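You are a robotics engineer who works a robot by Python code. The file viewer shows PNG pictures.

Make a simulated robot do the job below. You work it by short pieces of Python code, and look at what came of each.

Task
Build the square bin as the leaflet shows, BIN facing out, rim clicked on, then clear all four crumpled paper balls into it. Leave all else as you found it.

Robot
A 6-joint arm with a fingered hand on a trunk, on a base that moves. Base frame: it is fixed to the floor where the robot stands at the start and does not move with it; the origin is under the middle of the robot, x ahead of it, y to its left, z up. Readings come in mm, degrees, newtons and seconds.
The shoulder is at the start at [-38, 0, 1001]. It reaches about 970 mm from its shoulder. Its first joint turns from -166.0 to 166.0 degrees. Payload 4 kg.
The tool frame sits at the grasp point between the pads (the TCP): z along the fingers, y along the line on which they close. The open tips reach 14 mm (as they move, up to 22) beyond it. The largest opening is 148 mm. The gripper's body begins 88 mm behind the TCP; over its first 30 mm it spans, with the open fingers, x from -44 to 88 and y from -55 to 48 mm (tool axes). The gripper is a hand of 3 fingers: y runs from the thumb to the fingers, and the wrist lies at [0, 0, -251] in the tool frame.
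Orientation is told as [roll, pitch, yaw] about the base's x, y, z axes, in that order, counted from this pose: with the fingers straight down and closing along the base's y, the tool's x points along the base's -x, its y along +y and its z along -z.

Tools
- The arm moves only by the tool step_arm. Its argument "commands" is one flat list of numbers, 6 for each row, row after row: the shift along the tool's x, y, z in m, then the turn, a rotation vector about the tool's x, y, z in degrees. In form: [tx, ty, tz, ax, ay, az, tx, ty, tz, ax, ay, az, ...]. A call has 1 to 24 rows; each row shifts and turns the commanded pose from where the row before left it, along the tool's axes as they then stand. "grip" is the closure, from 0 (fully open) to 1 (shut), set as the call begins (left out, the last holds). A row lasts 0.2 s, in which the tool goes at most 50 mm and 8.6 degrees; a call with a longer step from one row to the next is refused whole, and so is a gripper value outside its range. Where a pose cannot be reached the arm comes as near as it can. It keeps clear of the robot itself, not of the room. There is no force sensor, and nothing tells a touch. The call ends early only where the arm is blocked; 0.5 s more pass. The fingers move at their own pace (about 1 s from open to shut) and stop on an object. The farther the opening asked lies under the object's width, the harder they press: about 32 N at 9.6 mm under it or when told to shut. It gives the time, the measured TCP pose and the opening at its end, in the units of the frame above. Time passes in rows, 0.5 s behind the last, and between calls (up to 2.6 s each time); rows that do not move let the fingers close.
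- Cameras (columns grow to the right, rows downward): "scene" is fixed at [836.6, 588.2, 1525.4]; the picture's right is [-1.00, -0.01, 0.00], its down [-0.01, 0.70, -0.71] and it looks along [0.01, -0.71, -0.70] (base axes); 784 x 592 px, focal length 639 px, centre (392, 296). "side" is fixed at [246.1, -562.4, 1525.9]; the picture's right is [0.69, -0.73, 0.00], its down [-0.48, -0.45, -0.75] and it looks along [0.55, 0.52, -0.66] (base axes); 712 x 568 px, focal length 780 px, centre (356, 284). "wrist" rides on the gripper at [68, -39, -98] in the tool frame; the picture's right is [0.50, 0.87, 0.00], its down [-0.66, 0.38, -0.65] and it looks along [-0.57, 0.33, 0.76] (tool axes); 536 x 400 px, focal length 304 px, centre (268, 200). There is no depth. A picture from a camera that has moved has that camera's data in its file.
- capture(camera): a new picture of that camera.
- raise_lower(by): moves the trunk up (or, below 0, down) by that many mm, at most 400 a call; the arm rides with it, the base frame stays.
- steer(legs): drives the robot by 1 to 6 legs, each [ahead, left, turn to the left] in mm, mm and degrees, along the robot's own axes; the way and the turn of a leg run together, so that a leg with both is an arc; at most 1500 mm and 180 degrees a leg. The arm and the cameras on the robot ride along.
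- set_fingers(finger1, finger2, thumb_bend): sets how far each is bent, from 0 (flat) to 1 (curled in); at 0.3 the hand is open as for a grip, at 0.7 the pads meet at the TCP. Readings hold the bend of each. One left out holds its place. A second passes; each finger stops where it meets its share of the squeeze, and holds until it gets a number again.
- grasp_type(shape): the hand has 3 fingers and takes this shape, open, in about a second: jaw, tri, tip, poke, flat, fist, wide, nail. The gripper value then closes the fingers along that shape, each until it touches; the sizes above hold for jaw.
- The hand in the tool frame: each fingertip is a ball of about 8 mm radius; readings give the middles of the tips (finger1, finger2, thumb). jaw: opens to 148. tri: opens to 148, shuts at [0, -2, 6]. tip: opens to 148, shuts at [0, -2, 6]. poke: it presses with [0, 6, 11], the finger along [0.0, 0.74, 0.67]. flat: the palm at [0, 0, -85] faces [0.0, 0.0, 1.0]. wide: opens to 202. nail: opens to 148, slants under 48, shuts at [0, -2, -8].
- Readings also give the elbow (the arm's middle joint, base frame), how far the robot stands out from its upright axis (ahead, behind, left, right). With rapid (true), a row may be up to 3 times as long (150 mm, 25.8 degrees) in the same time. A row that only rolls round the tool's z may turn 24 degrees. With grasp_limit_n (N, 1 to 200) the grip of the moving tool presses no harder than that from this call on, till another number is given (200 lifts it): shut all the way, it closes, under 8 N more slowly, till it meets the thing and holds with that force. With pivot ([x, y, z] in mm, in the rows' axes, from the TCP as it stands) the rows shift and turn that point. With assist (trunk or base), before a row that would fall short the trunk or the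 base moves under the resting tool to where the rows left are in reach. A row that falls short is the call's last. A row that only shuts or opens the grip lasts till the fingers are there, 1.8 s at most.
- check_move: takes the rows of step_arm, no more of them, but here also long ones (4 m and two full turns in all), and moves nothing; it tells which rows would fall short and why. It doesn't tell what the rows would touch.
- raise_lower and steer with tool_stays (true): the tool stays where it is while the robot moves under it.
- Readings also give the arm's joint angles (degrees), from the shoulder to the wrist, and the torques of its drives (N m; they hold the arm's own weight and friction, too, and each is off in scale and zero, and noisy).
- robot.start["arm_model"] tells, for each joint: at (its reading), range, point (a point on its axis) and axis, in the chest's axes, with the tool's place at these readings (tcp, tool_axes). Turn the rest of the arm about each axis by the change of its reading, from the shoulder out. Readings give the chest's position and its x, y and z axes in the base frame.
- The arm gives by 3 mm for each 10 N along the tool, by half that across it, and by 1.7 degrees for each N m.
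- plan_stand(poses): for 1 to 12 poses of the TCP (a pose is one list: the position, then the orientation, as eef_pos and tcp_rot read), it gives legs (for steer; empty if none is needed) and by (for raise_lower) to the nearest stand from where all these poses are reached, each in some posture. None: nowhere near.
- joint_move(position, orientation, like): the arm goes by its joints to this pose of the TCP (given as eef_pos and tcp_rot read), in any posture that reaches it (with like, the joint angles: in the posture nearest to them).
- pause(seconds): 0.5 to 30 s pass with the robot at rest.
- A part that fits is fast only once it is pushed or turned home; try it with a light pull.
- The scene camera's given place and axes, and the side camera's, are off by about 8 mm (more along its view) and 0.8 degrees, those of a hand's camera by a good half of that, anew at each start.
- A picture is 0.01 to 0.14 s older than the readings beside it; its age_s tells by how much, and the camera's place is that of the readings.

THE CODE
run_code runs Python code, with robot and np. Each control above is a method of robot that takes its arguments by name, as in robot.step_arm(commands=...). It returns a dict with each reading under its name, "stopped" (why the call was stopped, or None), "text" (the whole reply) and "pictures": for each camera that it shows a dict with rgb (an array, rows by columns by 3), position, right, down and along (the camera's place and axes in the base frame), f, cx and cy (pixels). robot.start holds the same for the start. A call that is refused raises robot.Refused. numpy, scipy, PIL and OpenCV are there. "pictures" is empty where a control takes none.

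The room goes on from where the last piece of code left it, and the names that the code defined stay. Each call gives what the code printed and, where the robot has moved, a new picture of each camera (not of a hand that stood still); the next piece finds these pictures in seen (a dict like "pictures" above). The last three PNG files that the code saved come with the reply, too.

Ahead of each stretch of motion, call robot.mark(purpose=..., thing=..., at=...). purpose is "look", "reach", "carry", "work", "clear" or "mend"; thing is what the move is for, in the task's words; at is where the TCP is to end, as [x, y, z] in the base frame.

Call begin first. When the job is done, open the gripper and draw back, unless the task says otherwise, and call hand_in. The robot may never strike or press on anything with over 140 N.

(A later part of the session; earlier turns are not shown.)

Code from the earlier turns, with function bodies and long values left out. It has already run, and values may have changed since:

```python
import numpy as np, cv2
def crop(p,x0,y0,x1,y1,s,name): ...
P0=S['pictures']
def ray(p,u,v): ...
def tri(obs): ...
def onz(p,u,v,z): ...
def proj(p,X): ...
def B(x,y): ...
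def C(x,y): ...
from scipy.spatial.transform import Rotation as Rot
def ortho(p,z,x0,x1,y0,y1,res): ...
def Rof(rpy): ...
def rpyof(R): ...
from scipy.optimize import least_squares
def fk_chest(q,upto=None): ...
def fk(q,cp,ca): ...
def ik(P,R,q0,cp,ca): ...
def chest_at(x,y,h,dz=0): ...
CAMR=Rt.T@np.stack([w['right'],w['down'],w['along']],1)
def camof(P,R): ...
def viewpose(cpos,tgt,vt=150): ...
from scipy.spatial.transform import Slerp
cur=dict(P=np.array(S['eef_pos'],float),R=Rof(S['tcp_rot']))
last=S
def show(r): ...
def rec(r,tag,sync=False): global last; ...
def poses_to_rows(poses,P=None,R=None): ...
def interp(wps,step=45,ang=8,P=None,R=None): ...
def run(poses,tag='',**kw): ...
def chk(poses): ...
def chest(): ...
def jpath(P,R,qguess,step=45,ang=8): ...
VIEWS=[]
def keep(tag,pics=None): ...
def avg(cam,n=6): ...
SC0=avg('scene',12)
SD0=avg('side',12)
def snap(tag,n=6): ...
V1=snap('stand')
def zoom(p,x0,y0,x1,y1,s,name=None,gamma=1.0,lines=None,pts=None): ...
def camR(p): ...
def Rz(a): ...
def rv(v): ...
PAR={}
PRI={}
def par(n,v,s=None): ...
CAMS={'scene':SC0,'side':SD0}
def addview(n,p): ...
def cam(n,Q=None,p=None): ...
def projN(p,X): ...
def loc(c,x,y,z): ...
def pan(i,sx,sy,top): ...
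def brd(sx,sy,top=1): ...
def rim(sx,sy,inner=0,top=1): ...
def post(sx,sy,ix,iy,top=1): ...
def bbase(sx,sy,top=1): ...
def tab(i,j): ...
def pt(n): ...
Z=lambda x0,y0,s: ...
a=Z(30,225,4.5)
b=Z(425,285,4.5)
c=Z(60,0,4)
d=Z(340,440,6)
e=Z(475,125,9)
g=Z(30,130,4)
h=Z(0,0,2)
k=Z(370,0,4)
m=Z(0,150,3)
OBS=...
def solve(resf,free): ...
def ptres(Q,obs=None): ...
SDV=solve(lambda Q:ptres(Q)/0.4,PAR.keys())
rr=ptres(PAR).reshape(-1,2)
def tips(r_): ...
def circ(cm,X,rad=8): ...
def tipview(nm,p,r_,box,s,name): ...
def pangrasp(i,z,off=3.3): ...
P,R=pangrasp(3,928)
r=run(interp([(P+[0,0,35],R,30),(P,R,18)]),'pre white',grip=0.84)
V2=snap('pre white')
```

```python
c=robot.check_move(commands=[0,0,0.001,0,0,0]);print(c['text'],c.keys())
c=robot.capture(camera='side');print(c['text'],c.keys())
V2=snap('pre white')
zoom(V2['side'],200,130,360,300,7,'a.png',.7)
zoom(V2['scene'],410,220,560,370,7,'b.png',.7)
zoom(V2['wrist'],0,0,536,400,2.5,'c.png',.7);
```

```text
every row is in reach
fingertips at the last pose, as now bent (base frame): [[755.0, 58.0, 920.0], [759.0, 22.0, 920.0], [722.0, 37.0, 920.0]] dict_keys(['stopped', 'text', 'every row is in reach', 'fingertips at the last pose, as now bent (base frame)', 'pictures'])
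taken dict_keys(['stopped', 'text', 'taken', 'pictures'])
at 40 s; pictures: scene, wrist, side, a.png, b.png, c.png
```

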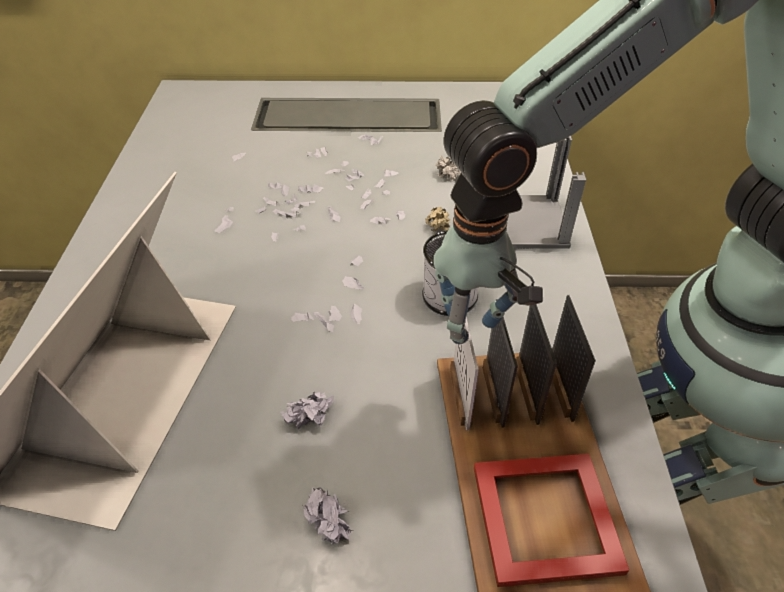

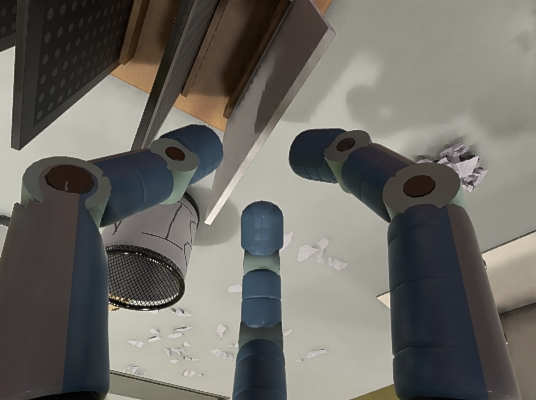

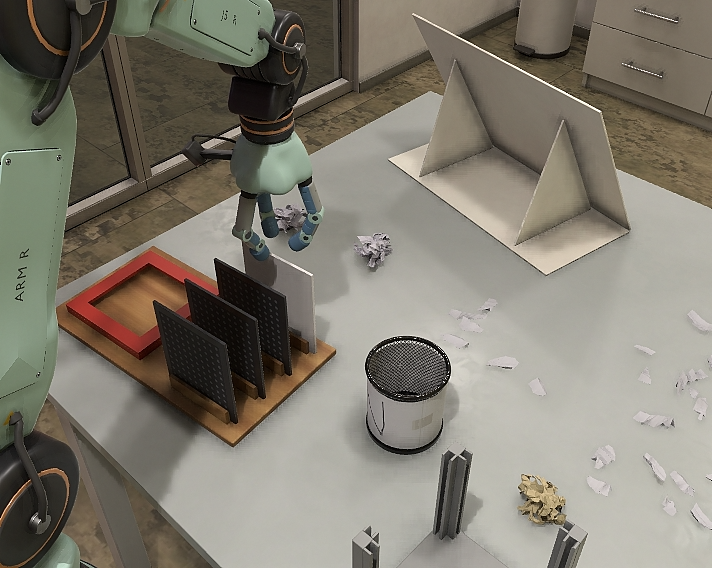

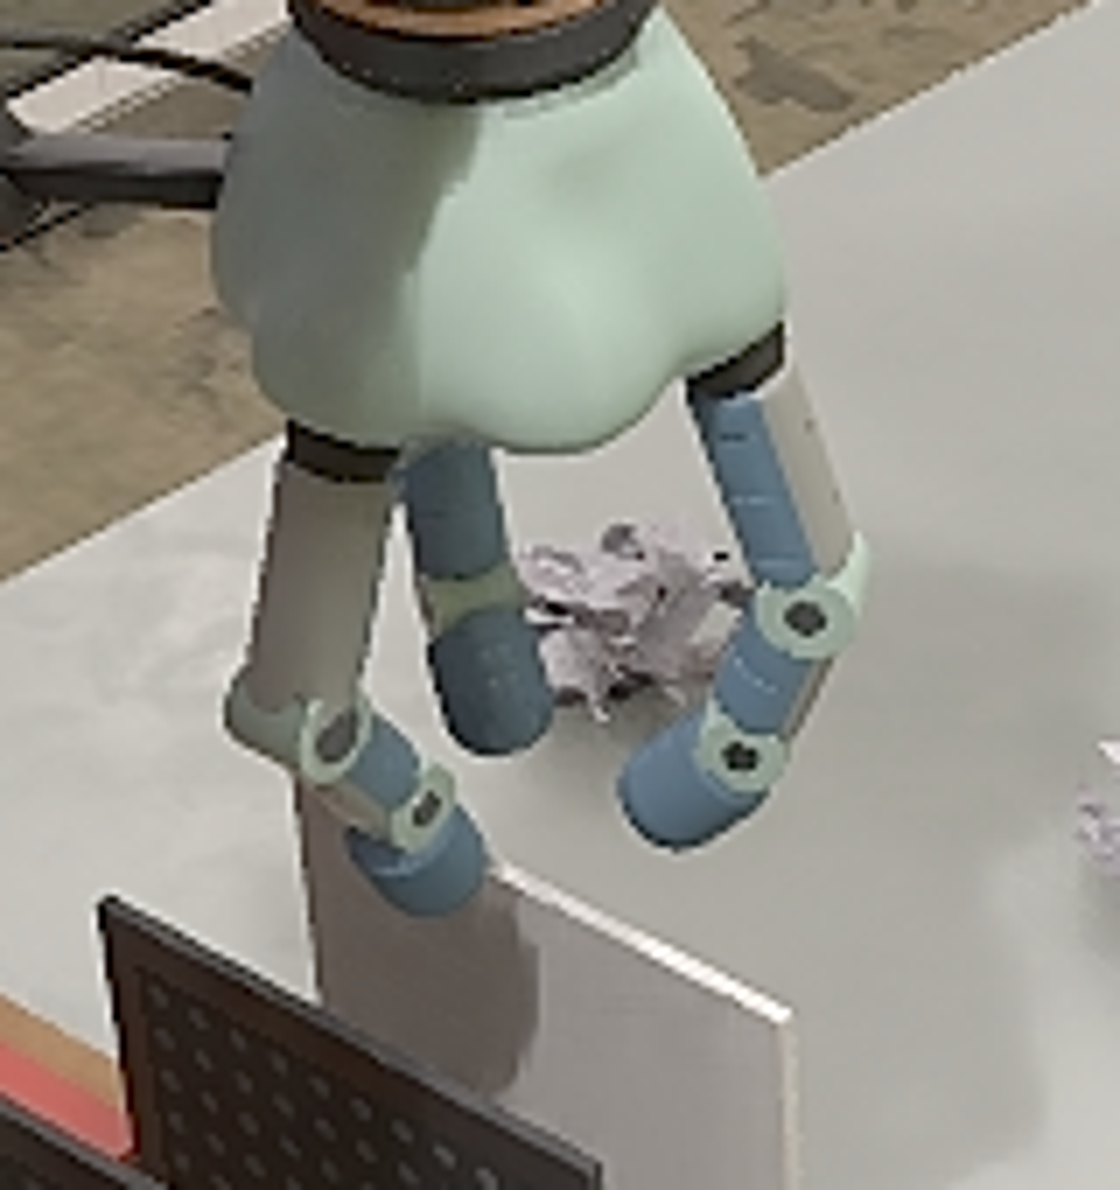

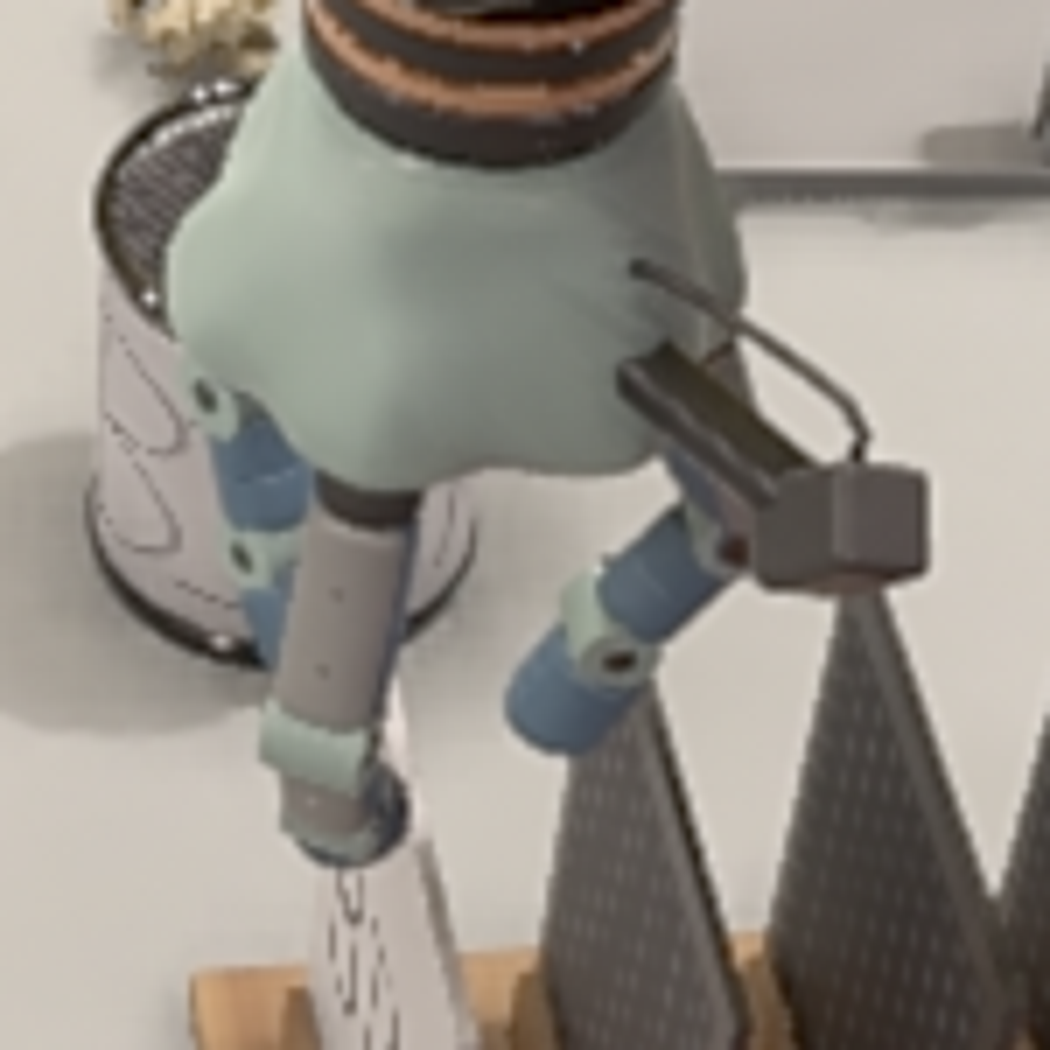

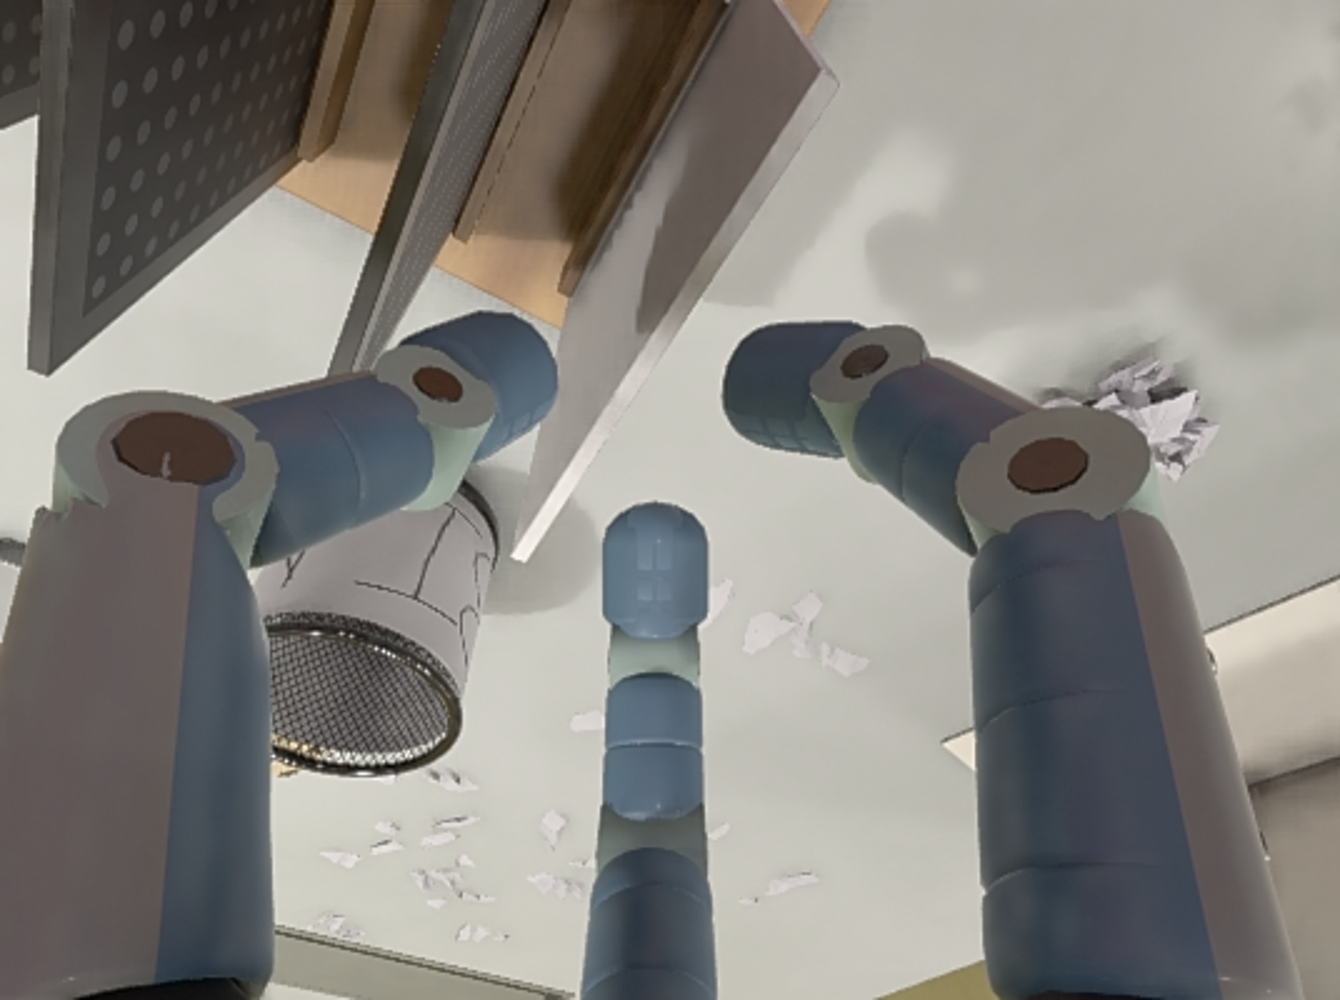

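```python
addview('w2',V2['wrist']);n_=Z(0,0,2.5)
OBS+=[('w2',pan(1,0,-1,1),n_(38,373)),('w2',pan(3,0,-1,1),n_(519,560)),('w2',pan(3,0,1,1),n_(832,73)),('w2',pt('s0'),n_(944,741))]
SDV=solve(lambda Q:ptres(Q)/0.4,PAR.keys())
for n in ['mount','table','pan3','pdim','bin','v_w2']: print(n,PAR[n].round(2),SDV[n].round(2))
print(ptres(PAR)[-8:].round(2))
def tcp_from_cam(w):
    M=camR(w);R=M@CAMR0.T;return np.array(w['position'])-R@CAMP0,R
CAMP0=np.array([68.1,-39.0,-97.8]);CAMR0=CAMR
print(tcp_from_cam(V2['wrist'])[0],cur['P'])
```

```text
mount [ 1.4   1.1   0.69  0.2   0.11 -0.19] [1.12 2.02 2.3  0.11 0.1  0.11]
table [ 752.9   471.35 1449.84 -951.3   351.67] [3.06 2.48 2.81 4.17 2.83]
pan3 [743.78  38.86   5.79  -0.21] [0.9  1.02 0.16 0.22]
pdim [117.63   3.53 899.32] [0.47 0.49 2.84]
bin [ 594.8  -377.32    0.13   73.44   12.43  903.34   74.92  763.13] [1.08 1.13 0.13 0.29 0.21 2.95 0.43 3.19]
v_w2 [-0.22  0.41  0.07 -0.02  0.01 -0.01] [0.59 0.57 0.59 0.08 0.08 0.08]
[-0.25  0.04  0.34 -0.39 -0.07  0.2   0.18  0.11]
[747.51028015  40.68309616 927.6766297 ] [746.95745404  38.8817861  928.        ]
at 40 s; pictures: none, as the robot has not moved
```

```python
cur['P']=cur['P']+[-0.2,1.5,-0.5]
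P,R=pangrasp(3,888.5,3.6)
r=run(interp([(P,R,14)]),'down white')
r=run([(P,R)],'grip white',grip=1.0)
print(r['fingertips'],r['time'])
```

```text
{'stopped': None, 'eef_pos': [748.7, 38.4, 888.2], 'tcp_rot': [-0.1, 0.0, -84.1], 'width': 24.0, 'bend': [0.64, 0.64, 0.64], 'joint angles': [-17.4, 10.8, 0.0, 108.9, -4.4, 49.6, 15.3], 'joint torques': [-1.01, -11.93, -0.21, -3.63, 0.0, -0.08, -0.05], 'robot x, y, heading': [348.4, -99.9, 1.2], 'stands out': [462.0, 316.0, 363.0, 260.0], 'trunk travel left (down, up)': [-150.0, 167.0]}
err [ 1.3 -0.8 -0.3] [-0.01  0.1   0.11]
{'stopped': None, 'eef_pos': [748.7, 38.5, 888.3], 'tcp_rot': [0.0, 0.1, -84.1], 'width': 4.8, 'bend': [0.7, 0.69, 0.68], 'joint angles': [-17.4, 10.8, 0.0, 108.9, -4.4, 49.4, 15.3], 'joint torques': [-0.54, -11.43, -0.36, -4.32, -0.1, -0.06, 0.0], 'robot x, y, heading': [348.4, -99.9, 1.2], 'stands out': [461.0, 316.0, 363.0, 260.0], 'trunk travel left (down, up)': [-150.0, 167.0]}
err [ 1.3 -0.7 -0.2] [0.1  0.01 0.11]
[[5.1, 4.4, 5.4], [-8.3, 4.7, 6.0], [-0.9, -12.0, 5.6]] 42.8
at 43 s; pictures: scene, wrist, side
```

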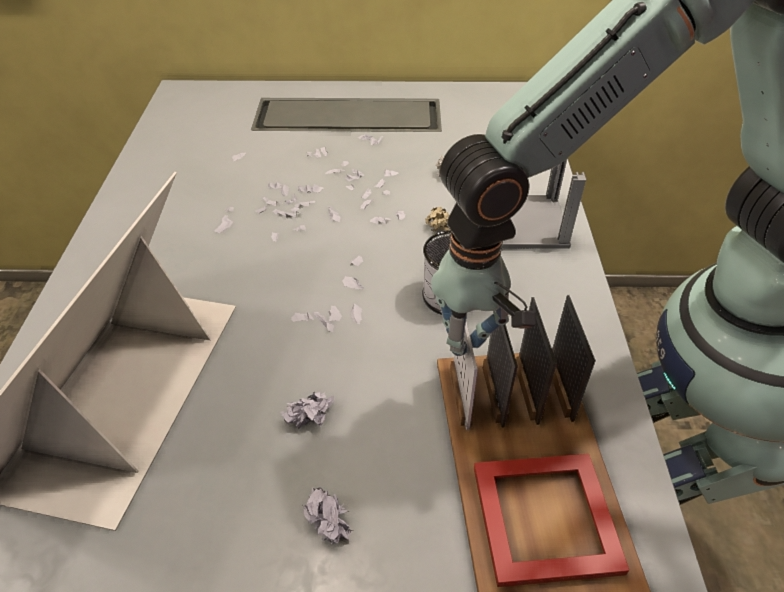

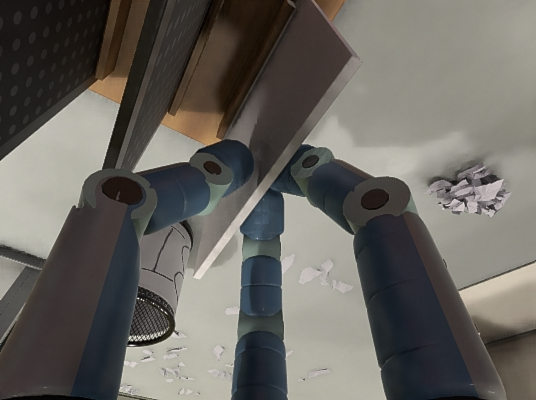

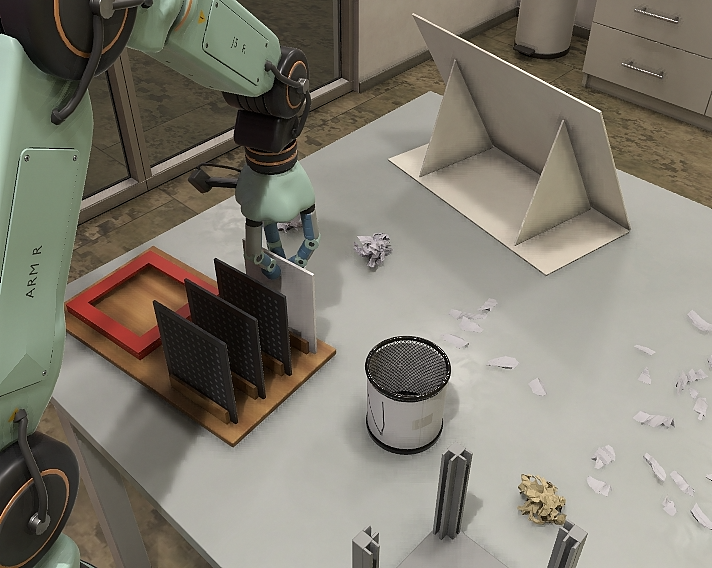

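```python
V3=snap('grip white')
def slot(side):
    b=PAR['bin'];d=b[3]-b[4]/2;a=b[2]+side
    return np.array([b[0]+d*np.cos(np.radians(a)),b[1]+d*np.sin(np.radians(a))]),a
def smooth(wps,P=None,R=None,vmax=45,ang=8,acc=12,rad=40,v0=None,v1=None):
    # rounded polyline with gentle start and stop
    P=cur['P'].copy() if P is None else P;R=cur['R'].copy() if R is None else R
    Ps=[P]+[np.array(w[0],float) for w in wps];Rs=[R]+[w[1] for w in wps]
    L=[max(np.linalg.norm(Ps[i+1]-Ps[i]),np.degrees(Rot.from_matrix(Rs[i].T@Rs[i+1]).magnitude())*vmax/ang,1e-3) for i in range(len(wps))]
    s=np.r_[0,np.cumsum(L)];sl=Slerp(s,Rot.from_matrix(Rs));Pa=np.array(Ps)
    def at(t): return np.array([np.interp(t,s,Pa[:,k]) for k in range(3)])
    def atS(t):
        h=min(rad,t,s[-1]-t);return np.mean([at(t+u*h) for u in np.linspace(-1,1,11)],0)
    v0=v0 or acc;v1=v1 or acc
    for n in range(1,200):
        v=np.minimum(np.minimum(v0+acc*np.arange(n),v1+acc*np.arange(n)[::-1]),vmax)
        if v.sum()>=s[-1]: break
    ts=np.minimum(np.cumsum(v)*s[-1]/v.sum(),s[-1])
    return [(atS(t),sl(t).as_matrix()) for t in ts]
xy,a_=slot(0);Rb=Rof([0,0,a_-90]);Pb=np.r_[xy,1044]+Rb[:,1]*3.6
P,R=cur['P'].copy(),cur['R'].copy()
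ps=smooth([(P+[0,0,175],R),(Pb+[0,0,20],Rb),(Pb,Rb)],v0=8,rad=25);print(len(ps),np.array([p for p,_ in ps]).round())
robot.mark(purpose='carry',thing='BIN panel',at=[float(Pb[0]),float(Pb[1]),891.])
r=run(ps,'carry white');print(r['fingertips'])
```

```text
17 [[ 747.   39.  896.]
 [ 747.   39.  916.]
 [ 747.   39.  948.]
 [ 747.   39.  991.]
 [ 747.   39. 1036.]
 [ 744.   22. 1063.]
 [ 736.  -21. 1064.]
 [ 727.  -65. 1064.]
 [ 718. -108. 1064.]
 [ 710. -152. 1064.]
 [ 701. -196. 1064.]
 [ 693. -240. 1064.]
 [ 684. -283. 1064.]
 [ 675. -327. 1064.]
 [ 669. -361. 1063.]
 [ 666. -377. 1055.]
 [ 666. -377. 1044.]]
{'stopped': None, 'eef_pos': [665.9, -377.0, 1042.6], 'tcp_rot': [0.1, 0.0, -90.0], 'width': 4.2, 'bend': [0.71, 0.71, 0.68], 'joint angles': [44.8, 3.1, 0.0, 95.7, 8.4, 73.2, -45.5], 'joint torques': [0.11, -10.03, 0.26, -4.97, -0.06, -0.13, -0.15], 'robot x, y, heading': [348.4, -99.9, 1.2], 'stands out': [369.0, 316.0, 363.0, 341.0], 'trunk travel left (down, up)': [-150.0, 167.0]}
err [ 0.3  0.2 -1.4] [ 0.   -0.1  -0.13]
[[3.8, 4.4, 4.0], [-5.2, 3.2, 3.7], [0.5, -9.6, 4.9]]
at 47 s; pictures: scene, wrist, side
```

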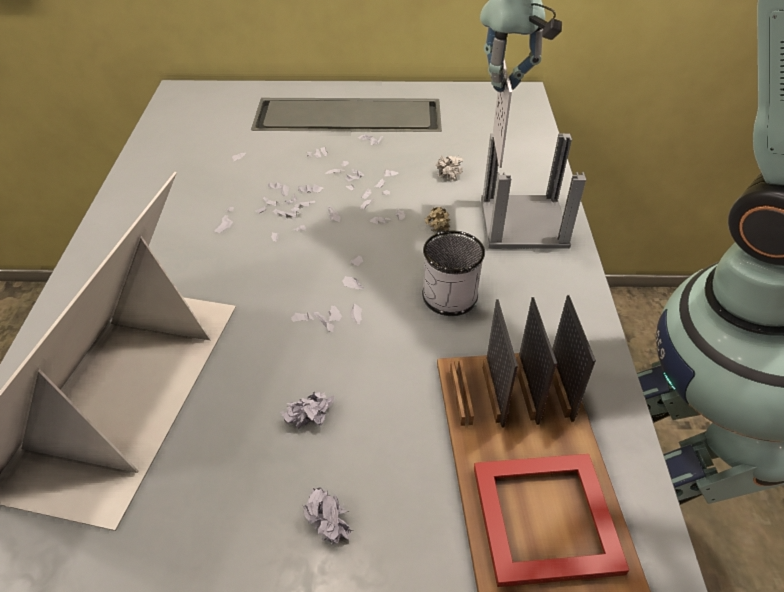

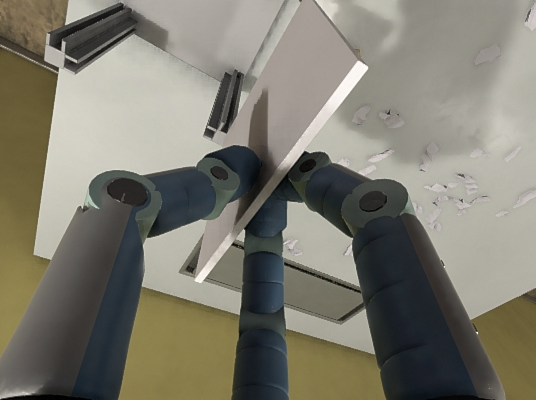

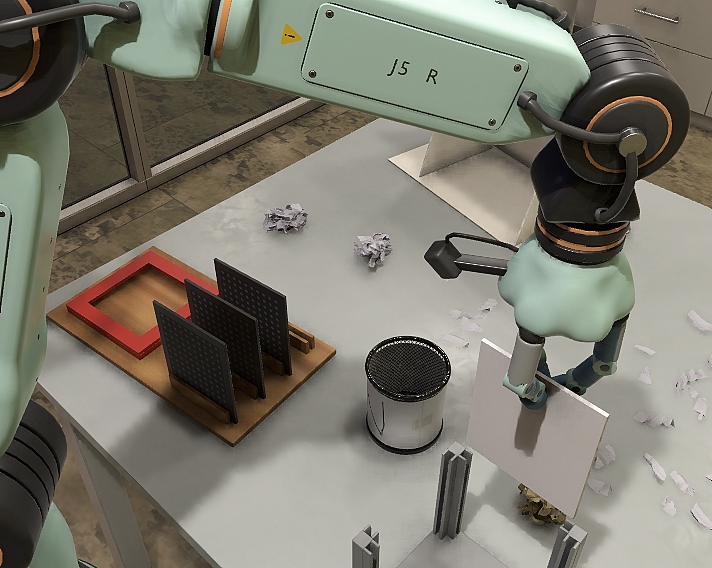

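```python
V4=snap('hover white')
zoom(V4['side'],430,325,630,568,5.5,'a.png',.8)
zoom(V4['scene'],470,60,545,200,10,'b.png',.8)
zoom(V4['wrist'],30,0,390,300,4,'c.png',.7);
```

```text
at 47 s; pictures: a.png, b.png, c.png
```

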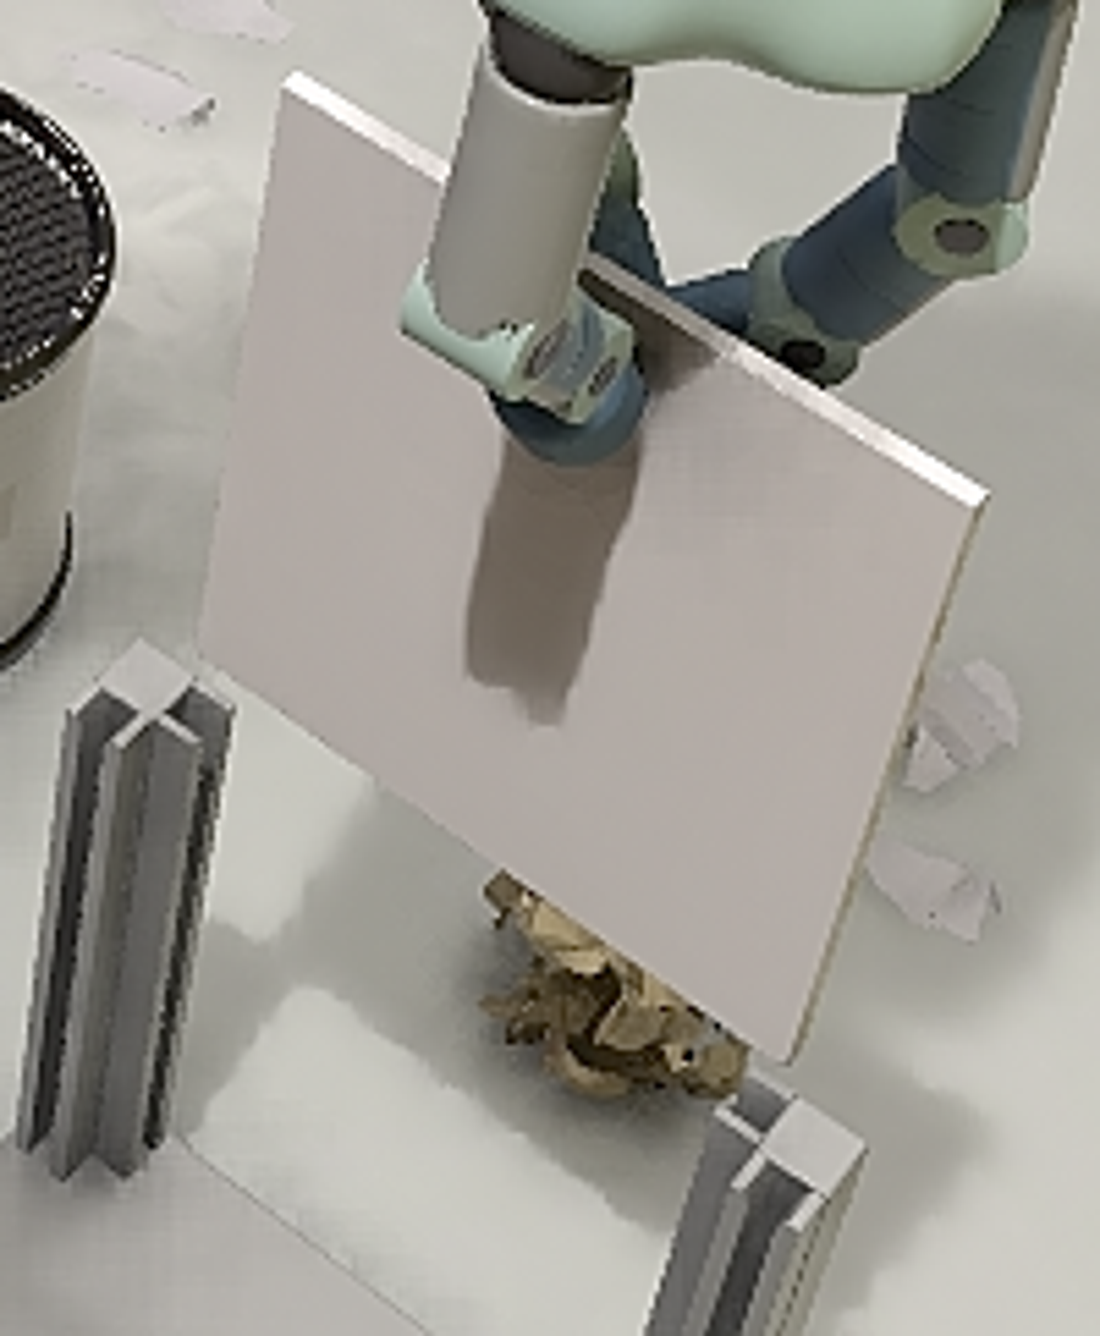

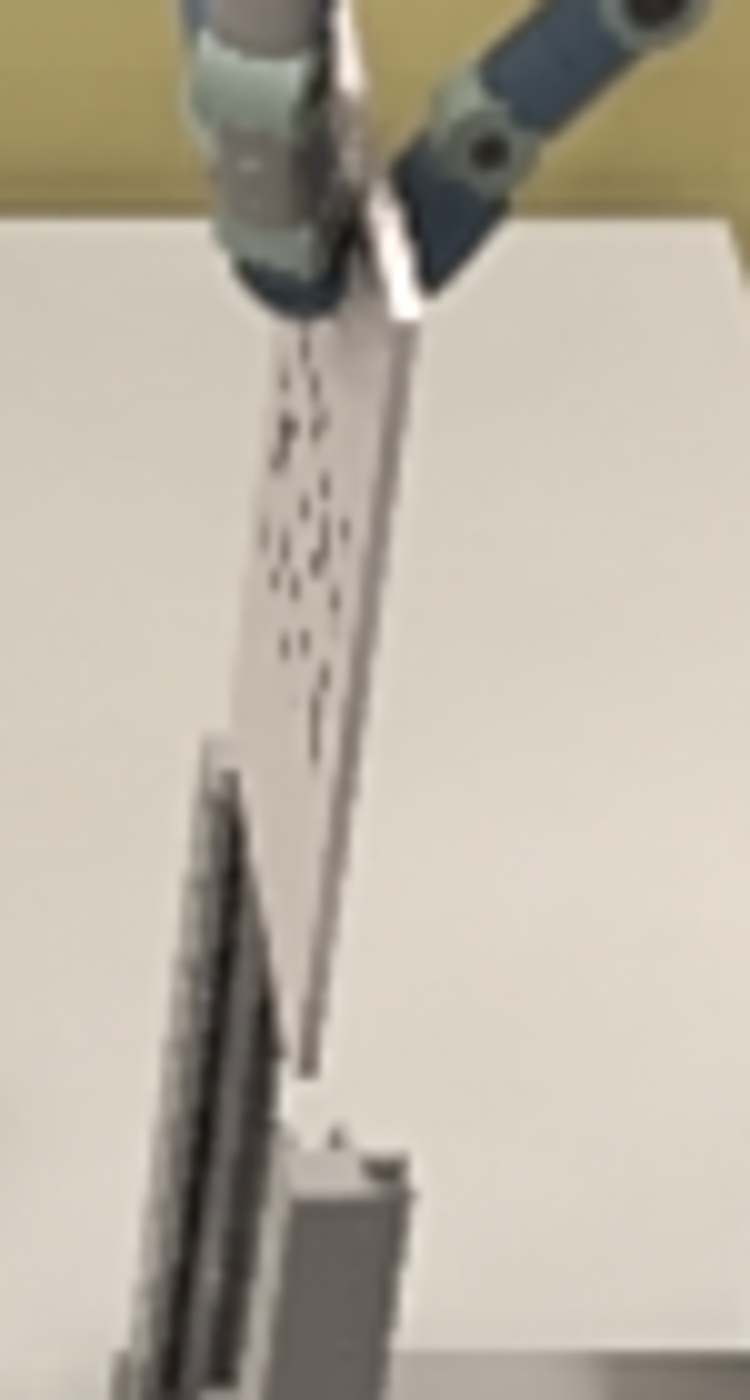

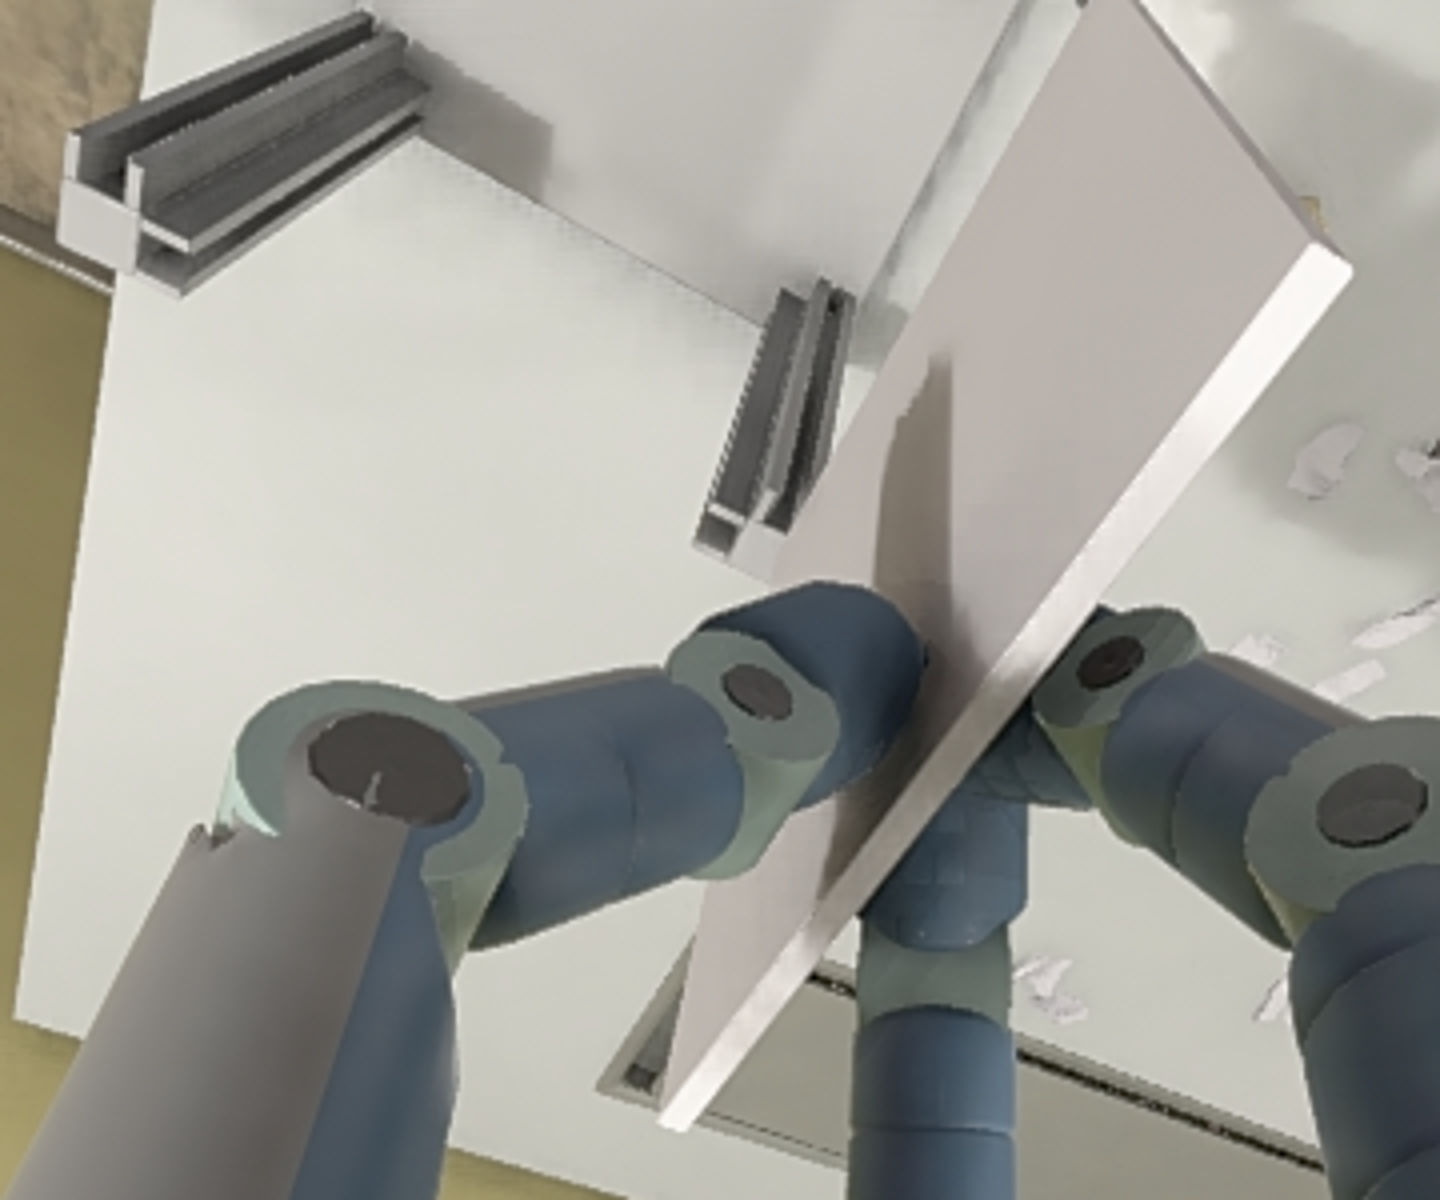

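```python
def held(n,sx,sy,top):
    def f(Q):
        c=Q[n];w,t,zt=Q['pdim'];h=zt-Q['board'][5]
        return c[:3]+rv([c[3],c[4],0])@Rz(c[5])@np.array([sx*t/2,sy*w/2,0 if top else -h])
    return f
par('h3',[662,-377,1054,0,0,0],50)
par('fin',[7.5,1.7],[3,1])
def finp(sx,sy,axis,outer,edge):
    # end of a fin at the top; axis 0: fin runs along x, 1: along y; outer fin or inner; edge 0: groove side, 1: back
    def f(Q):
        b=Q['bin'];L,ft=Q['fin'];al=b[3]-b[4]-L
        ac=(b[3]-ft*(1-edge)) if outer else (b[3]-b[4]+ft*(1-edge))
        return loc(b,sx*(al if axis==0 else ac),sy*(ac if axis==0 else al),b[5])
    return f
addview('w4',V4['wrist']);a=Z(430,325,5.5);b=Z(470,60,10);c=Z(30,0,4)
OBS+=[('side',held('h3',-1,1,1),a(283,84)),('side',held('h3',1,1,1),a(298,70)),('side',held('h3',-1,-1,1),a(975,509)),('side',held('h3',1,-1,1),a(992,493)),('side',held('h3',-1,-1,0),a(783,1068)),('side',held('h3',-1,1,0),a(199,659)),
('scene',held('h3',0,1,1),b(406,321)),('scene',held('h3',0,1,0),b(307,1077)),
('w4',held('h3',-1,1,1),c(1315,239)),('w4',held('h3',1,1,1),c(1354,265)),('w4',held('h3',-1,-1,1),c(657,1125)),('w4',held('h3',1,-1,1),c(683,1133)),
('w4',post(-1,-1,0,0),c(56,243)),('w4',post(-1,-1,0,1),c(63,177)),('w4',post(-1,-1,1,1),c(139,214)),('w4',post(-1,-1,1,0),c(133,277)),
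('w4',finp(-1,-1,1,1,1),c(66,130)),('w4',finp(-1,-1,1,1,0),c(79,137)),('w4',finp(-1,-1,1,0,0),c(129,163)),('w4',finp(-1,-1,1,0,1),c(143,170)),('w4',finp(-1,-1,0,1,1),c(181,299)),('w4',finp(-1,-1,0,0,0),c(187,252)),
('w4',post(1,-1,1,1),c(748,519)),('w4',post(1,-1,1,0),c(728,562)),('w4',finp(1,-1,0,1,1),c(692,546)),('w4',finp(1,-1,0,0,1),c(712,503)),('w4',tab(0,0),c(13,1019)),
('side',post(1,1,0,0),a(141,640)),('side',post(1,1,1,1),a(149,709)),('side',finp(1,1,1,1,1),a(237,706)),('side',finp(1,1,0,1,1),a(66,710))]
SDV=solve(lambda Q:ptres(Q)/0.4,PAR.keys())
for n in ['scene','side','mount','table','pdim','bin','fin','h3','v_w4']: print(n,PAR[n].round(2),SDV[n].round(2))
print(ptres(PAR)[-62:].round(1).reshape(-1,2).T)
def report(n,side):
    xy,a_=slot(side);M=Rz(a_).T
    for top in (0,1):
        for sy in (1,-1): print('top' if top else 'bot',sy,(M@(held(n,0,sy,top)(PAR)-np.r_[xy,PAR['bin'][5]])).round(2))
    print('groove bottoms at',(PAR['bin'][3]-PAR['bin'][4]).round(2),'half groove',(PAR['bin'][4]/2-PAR['fin'][1]).round(2))
report('h3',0)
```

```text
scene [ -3.91   3.05 -10.04  -0.55   0.01  -0.  ] [1.68 2.34 2.79 0.08 0.08 0.05]
side [ 1.5  -4.13 11.65  0.01  0.12 -0.08] [1.46 2.41 2.42 0.07 0.08 0.07]
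mount [ 2.08  1.61  0.86  0.26  0.07 -0.13] [0.91 1.96 2.16 0.09 0.09 0.08]
table [ 753.61  466.02 1447.92 -954.4   349.58] [2.94 1.77 2.3  2.87 2.37]
pdim [117.91   3.49 899.2 ] [0.31 0.13 2.8 ]
bin [ 594.06 -376.98    0.1    73.29   12.43  904.29   75.04  764.15] [0.84 0.85 0.09 0.2  0.12 2.87 0.39 3.06]
fin [8.76 2.17] [0.13 0.17]
h3 [ 664.98 -376.66 1055.81   -0.25    0.56   -0.64] [0.84 0.84 2.81 0.14 0.19 0.13]
v_w4 [ 0.68  0.53  0.52  0.04  0.07 -0.  ] [0.66 0.62 0.63 0.08 0.08 0.08]
[[ 0.3  0.1 -0.3 -1.   0.6 -0.5  0.3  0.1  0.1 -0.1 -0.   0.2  0.1 -0.1 -0.4 -0.9  0.2  0.4  0.4  0.2 -0.5  0.   0.5 -0.2 -0.5  0.   0.3 -0.4  0.5 -0.3 -0.3]
 [ 0.3  0.7 -0.4 -0.1  0.4 -1.  -0.2  0.2 -0.1  0.3 -0.   0.1 -0.4  0.2  0.2 -0.2  0.1  0.1 -0.1 -0.1  0.3 -0.2 -0.1  0.3 -0.2 -0.8  0.2 -0.5  1.8 -0.3 -0.2]]
bot 1 [ 3.26 58.54 13.15]
bot -1 [  1.73 -59.36  13.69]
top 1 [  4.62  59.15 151.25]
top -1 [  3.08 -58.75 151.78]
groove bottoms at 60.86 half groove 4.04
at 47 s; pictures: none, as the robot has not moved
```

```python
def align(n,side):
    # TCP command at which the held panel is upright with its lower edge centred at the posts' top level
    c=PAR[n];xy,a_=slot(side);Rp=rv([c[3],c[4],0])@Rz(c[5]);dR=Rz(a_)@Rp.T
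    print('dR',Rot.from_matrix(dR).as_rotvec(degrees=True).round(2))
    bot=held(n,0,0,0)(PAR)
    return np.r_[xy,PAR['bin'][5]]+dR@(cur['P']-bot),dR@cur['R']
Pi,Ri=align('h3',0);print(Pi,cur['P'])
ps=[((cur['P']+Pi+[0,0,5])/2,Ri),(Pi+[0,0,5],Ri),(Pi+[0,0,2],Ri),(Pi+[0,0,-2],Ri),(Pi+[0,0,-7],Ri),(Pi+[0,0,-12],Ri)]
robot.mark(purpose='work',thing='BIN panel',at=[float(Pi[0]),float(Pi[1]),float(Pi[2]-140)])
r=run(ps,'enter white');print(r['fingertips'])
V5=snap('enter white',3)
zoom(V5['side'],430,325,630,568,5,'a.png',.8)
zoom(V5['wrist'],30,0,390,300,3,'c.png',.7);
```

```text
dR [ 0.26 -0.56  0.75]
[ 661.89021754 -377.31072563 1030.5914712 ] [ 665.61761733 -377.16416799 1044.        ]
{'stopped': None, 'eef_pos': [663.7, -378.9, 1018.8], 'tcp_rot': [0.6, 0.3, -89.2], 'width': 4.2, 'bend': [0.71, 0.71, 0.68], 'joint angles': [45.2, 3.6, 0.0, 99.4, 9.3, 69.0, -47.6], 'joint torques': [0.06, -9.99, -0.52, -4.93, 0.03, -0.09, -0.16], 'robot x, y, heading': [348.4, -99.9, 1.2], 'stands out': [364.0, 316.0, 363.0, 344.0], 'trunk travel left (down, up)': [-150.0, 167.0]}
err [ 1.8 -1.6  0.2] [ 0.05 -0.04 -0.08]
[[3.8, 4.4, 4.0], [-5.2, 3.2, 3.7], [0.5, -9.6, 4.9]]
at 48 s; pictures: scene, wrist, side, a.png, c.png
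```

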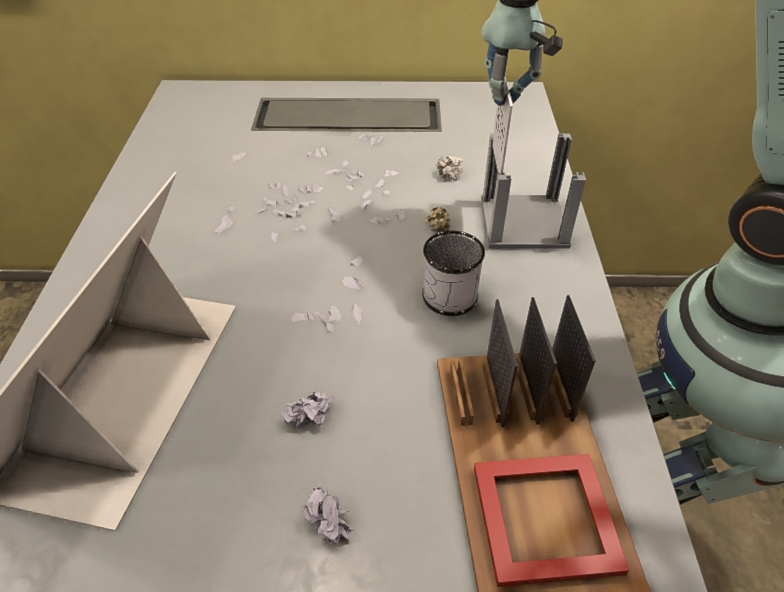

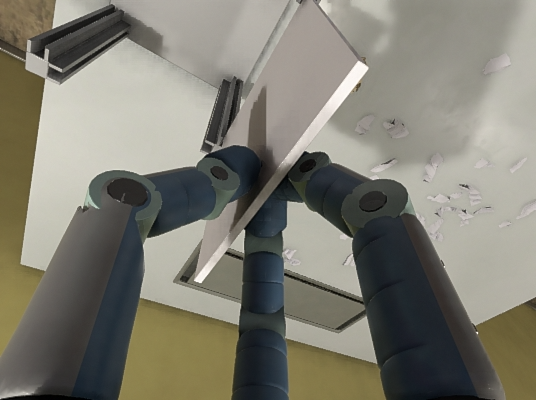

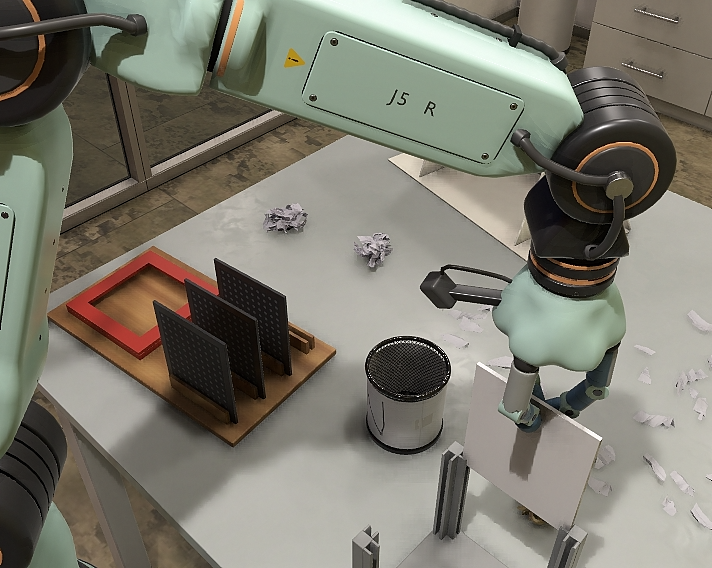

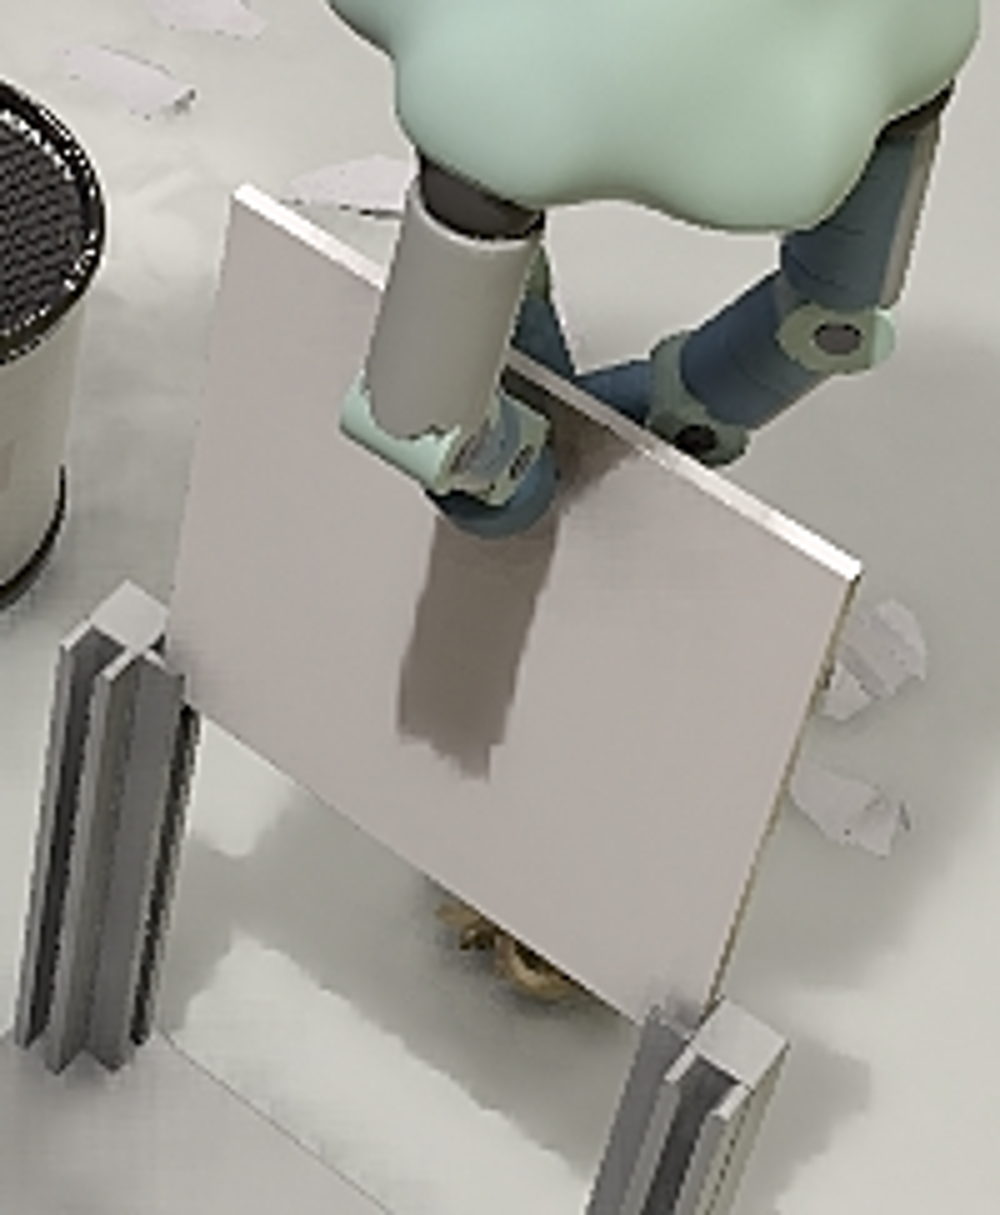

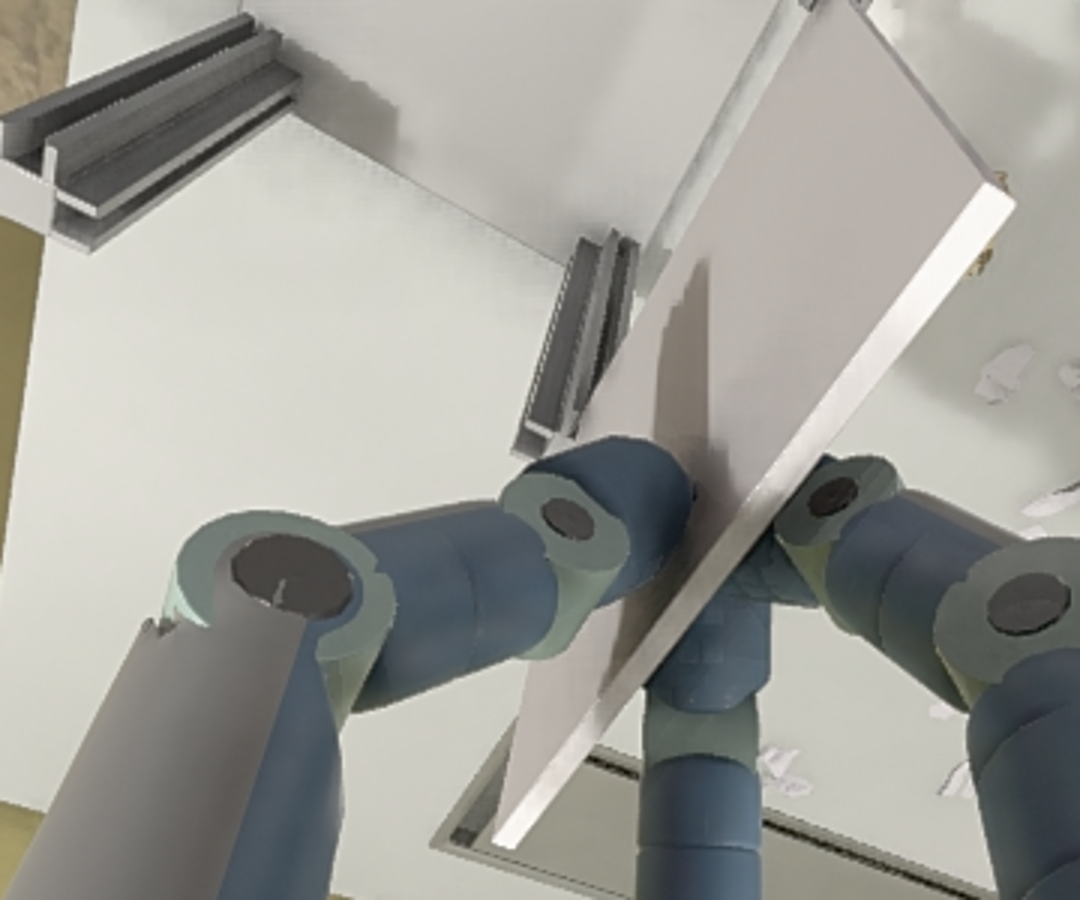

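```python
ps=[(Pi+[0,0,-d],Ri) for d in (18,26,36,50,68,86,104,119,130,136,139,141)]
r=run(ps,'slide white');print(r['fingertips'])
V6=snap('seated white',3)
zoom(V6['side'],420,400,620,568,6,'a.png',.8)
zoom(V6['scene'],470,110,600,260,7,'b.png',.8)
zoom(V6['wrist'],0,0,536,400,2.5,'c.png',.7);
```

```text
{'stopped': None, 'eef_pos': [662.4, -377.8, 891.0], 'tcp_rot': [0.6, 0.3, -89.2], 'width': 4.3, 'bend': [0.71, 0.71, 0.68], 'joint angles': [42.8, 11.7, 0.0, 110.8, 11.0, 49.4, -49.1], 'joint torques': [0.92, -8.54, -0.07, -3.66, -0.22, -0.54, -0.21], 'robot x, y, heading': [348.4, -99.9, 1.2], 'stands out': [367.0, 316.0, 363.0, 348.0], 'trunk travel left (down, up)': [-150.0, 167.0]}
err [ 0.5 -0.5  1.4] [ 0.05 -0.04 -0.08]
[[3.8, 4.4, 4.0], [-5.2, 3.2, 3.7], [0.5, -9.6, 4.9]]
at 51 s; pictures: scene, wrist, side, a.png, b.png, c.png
```

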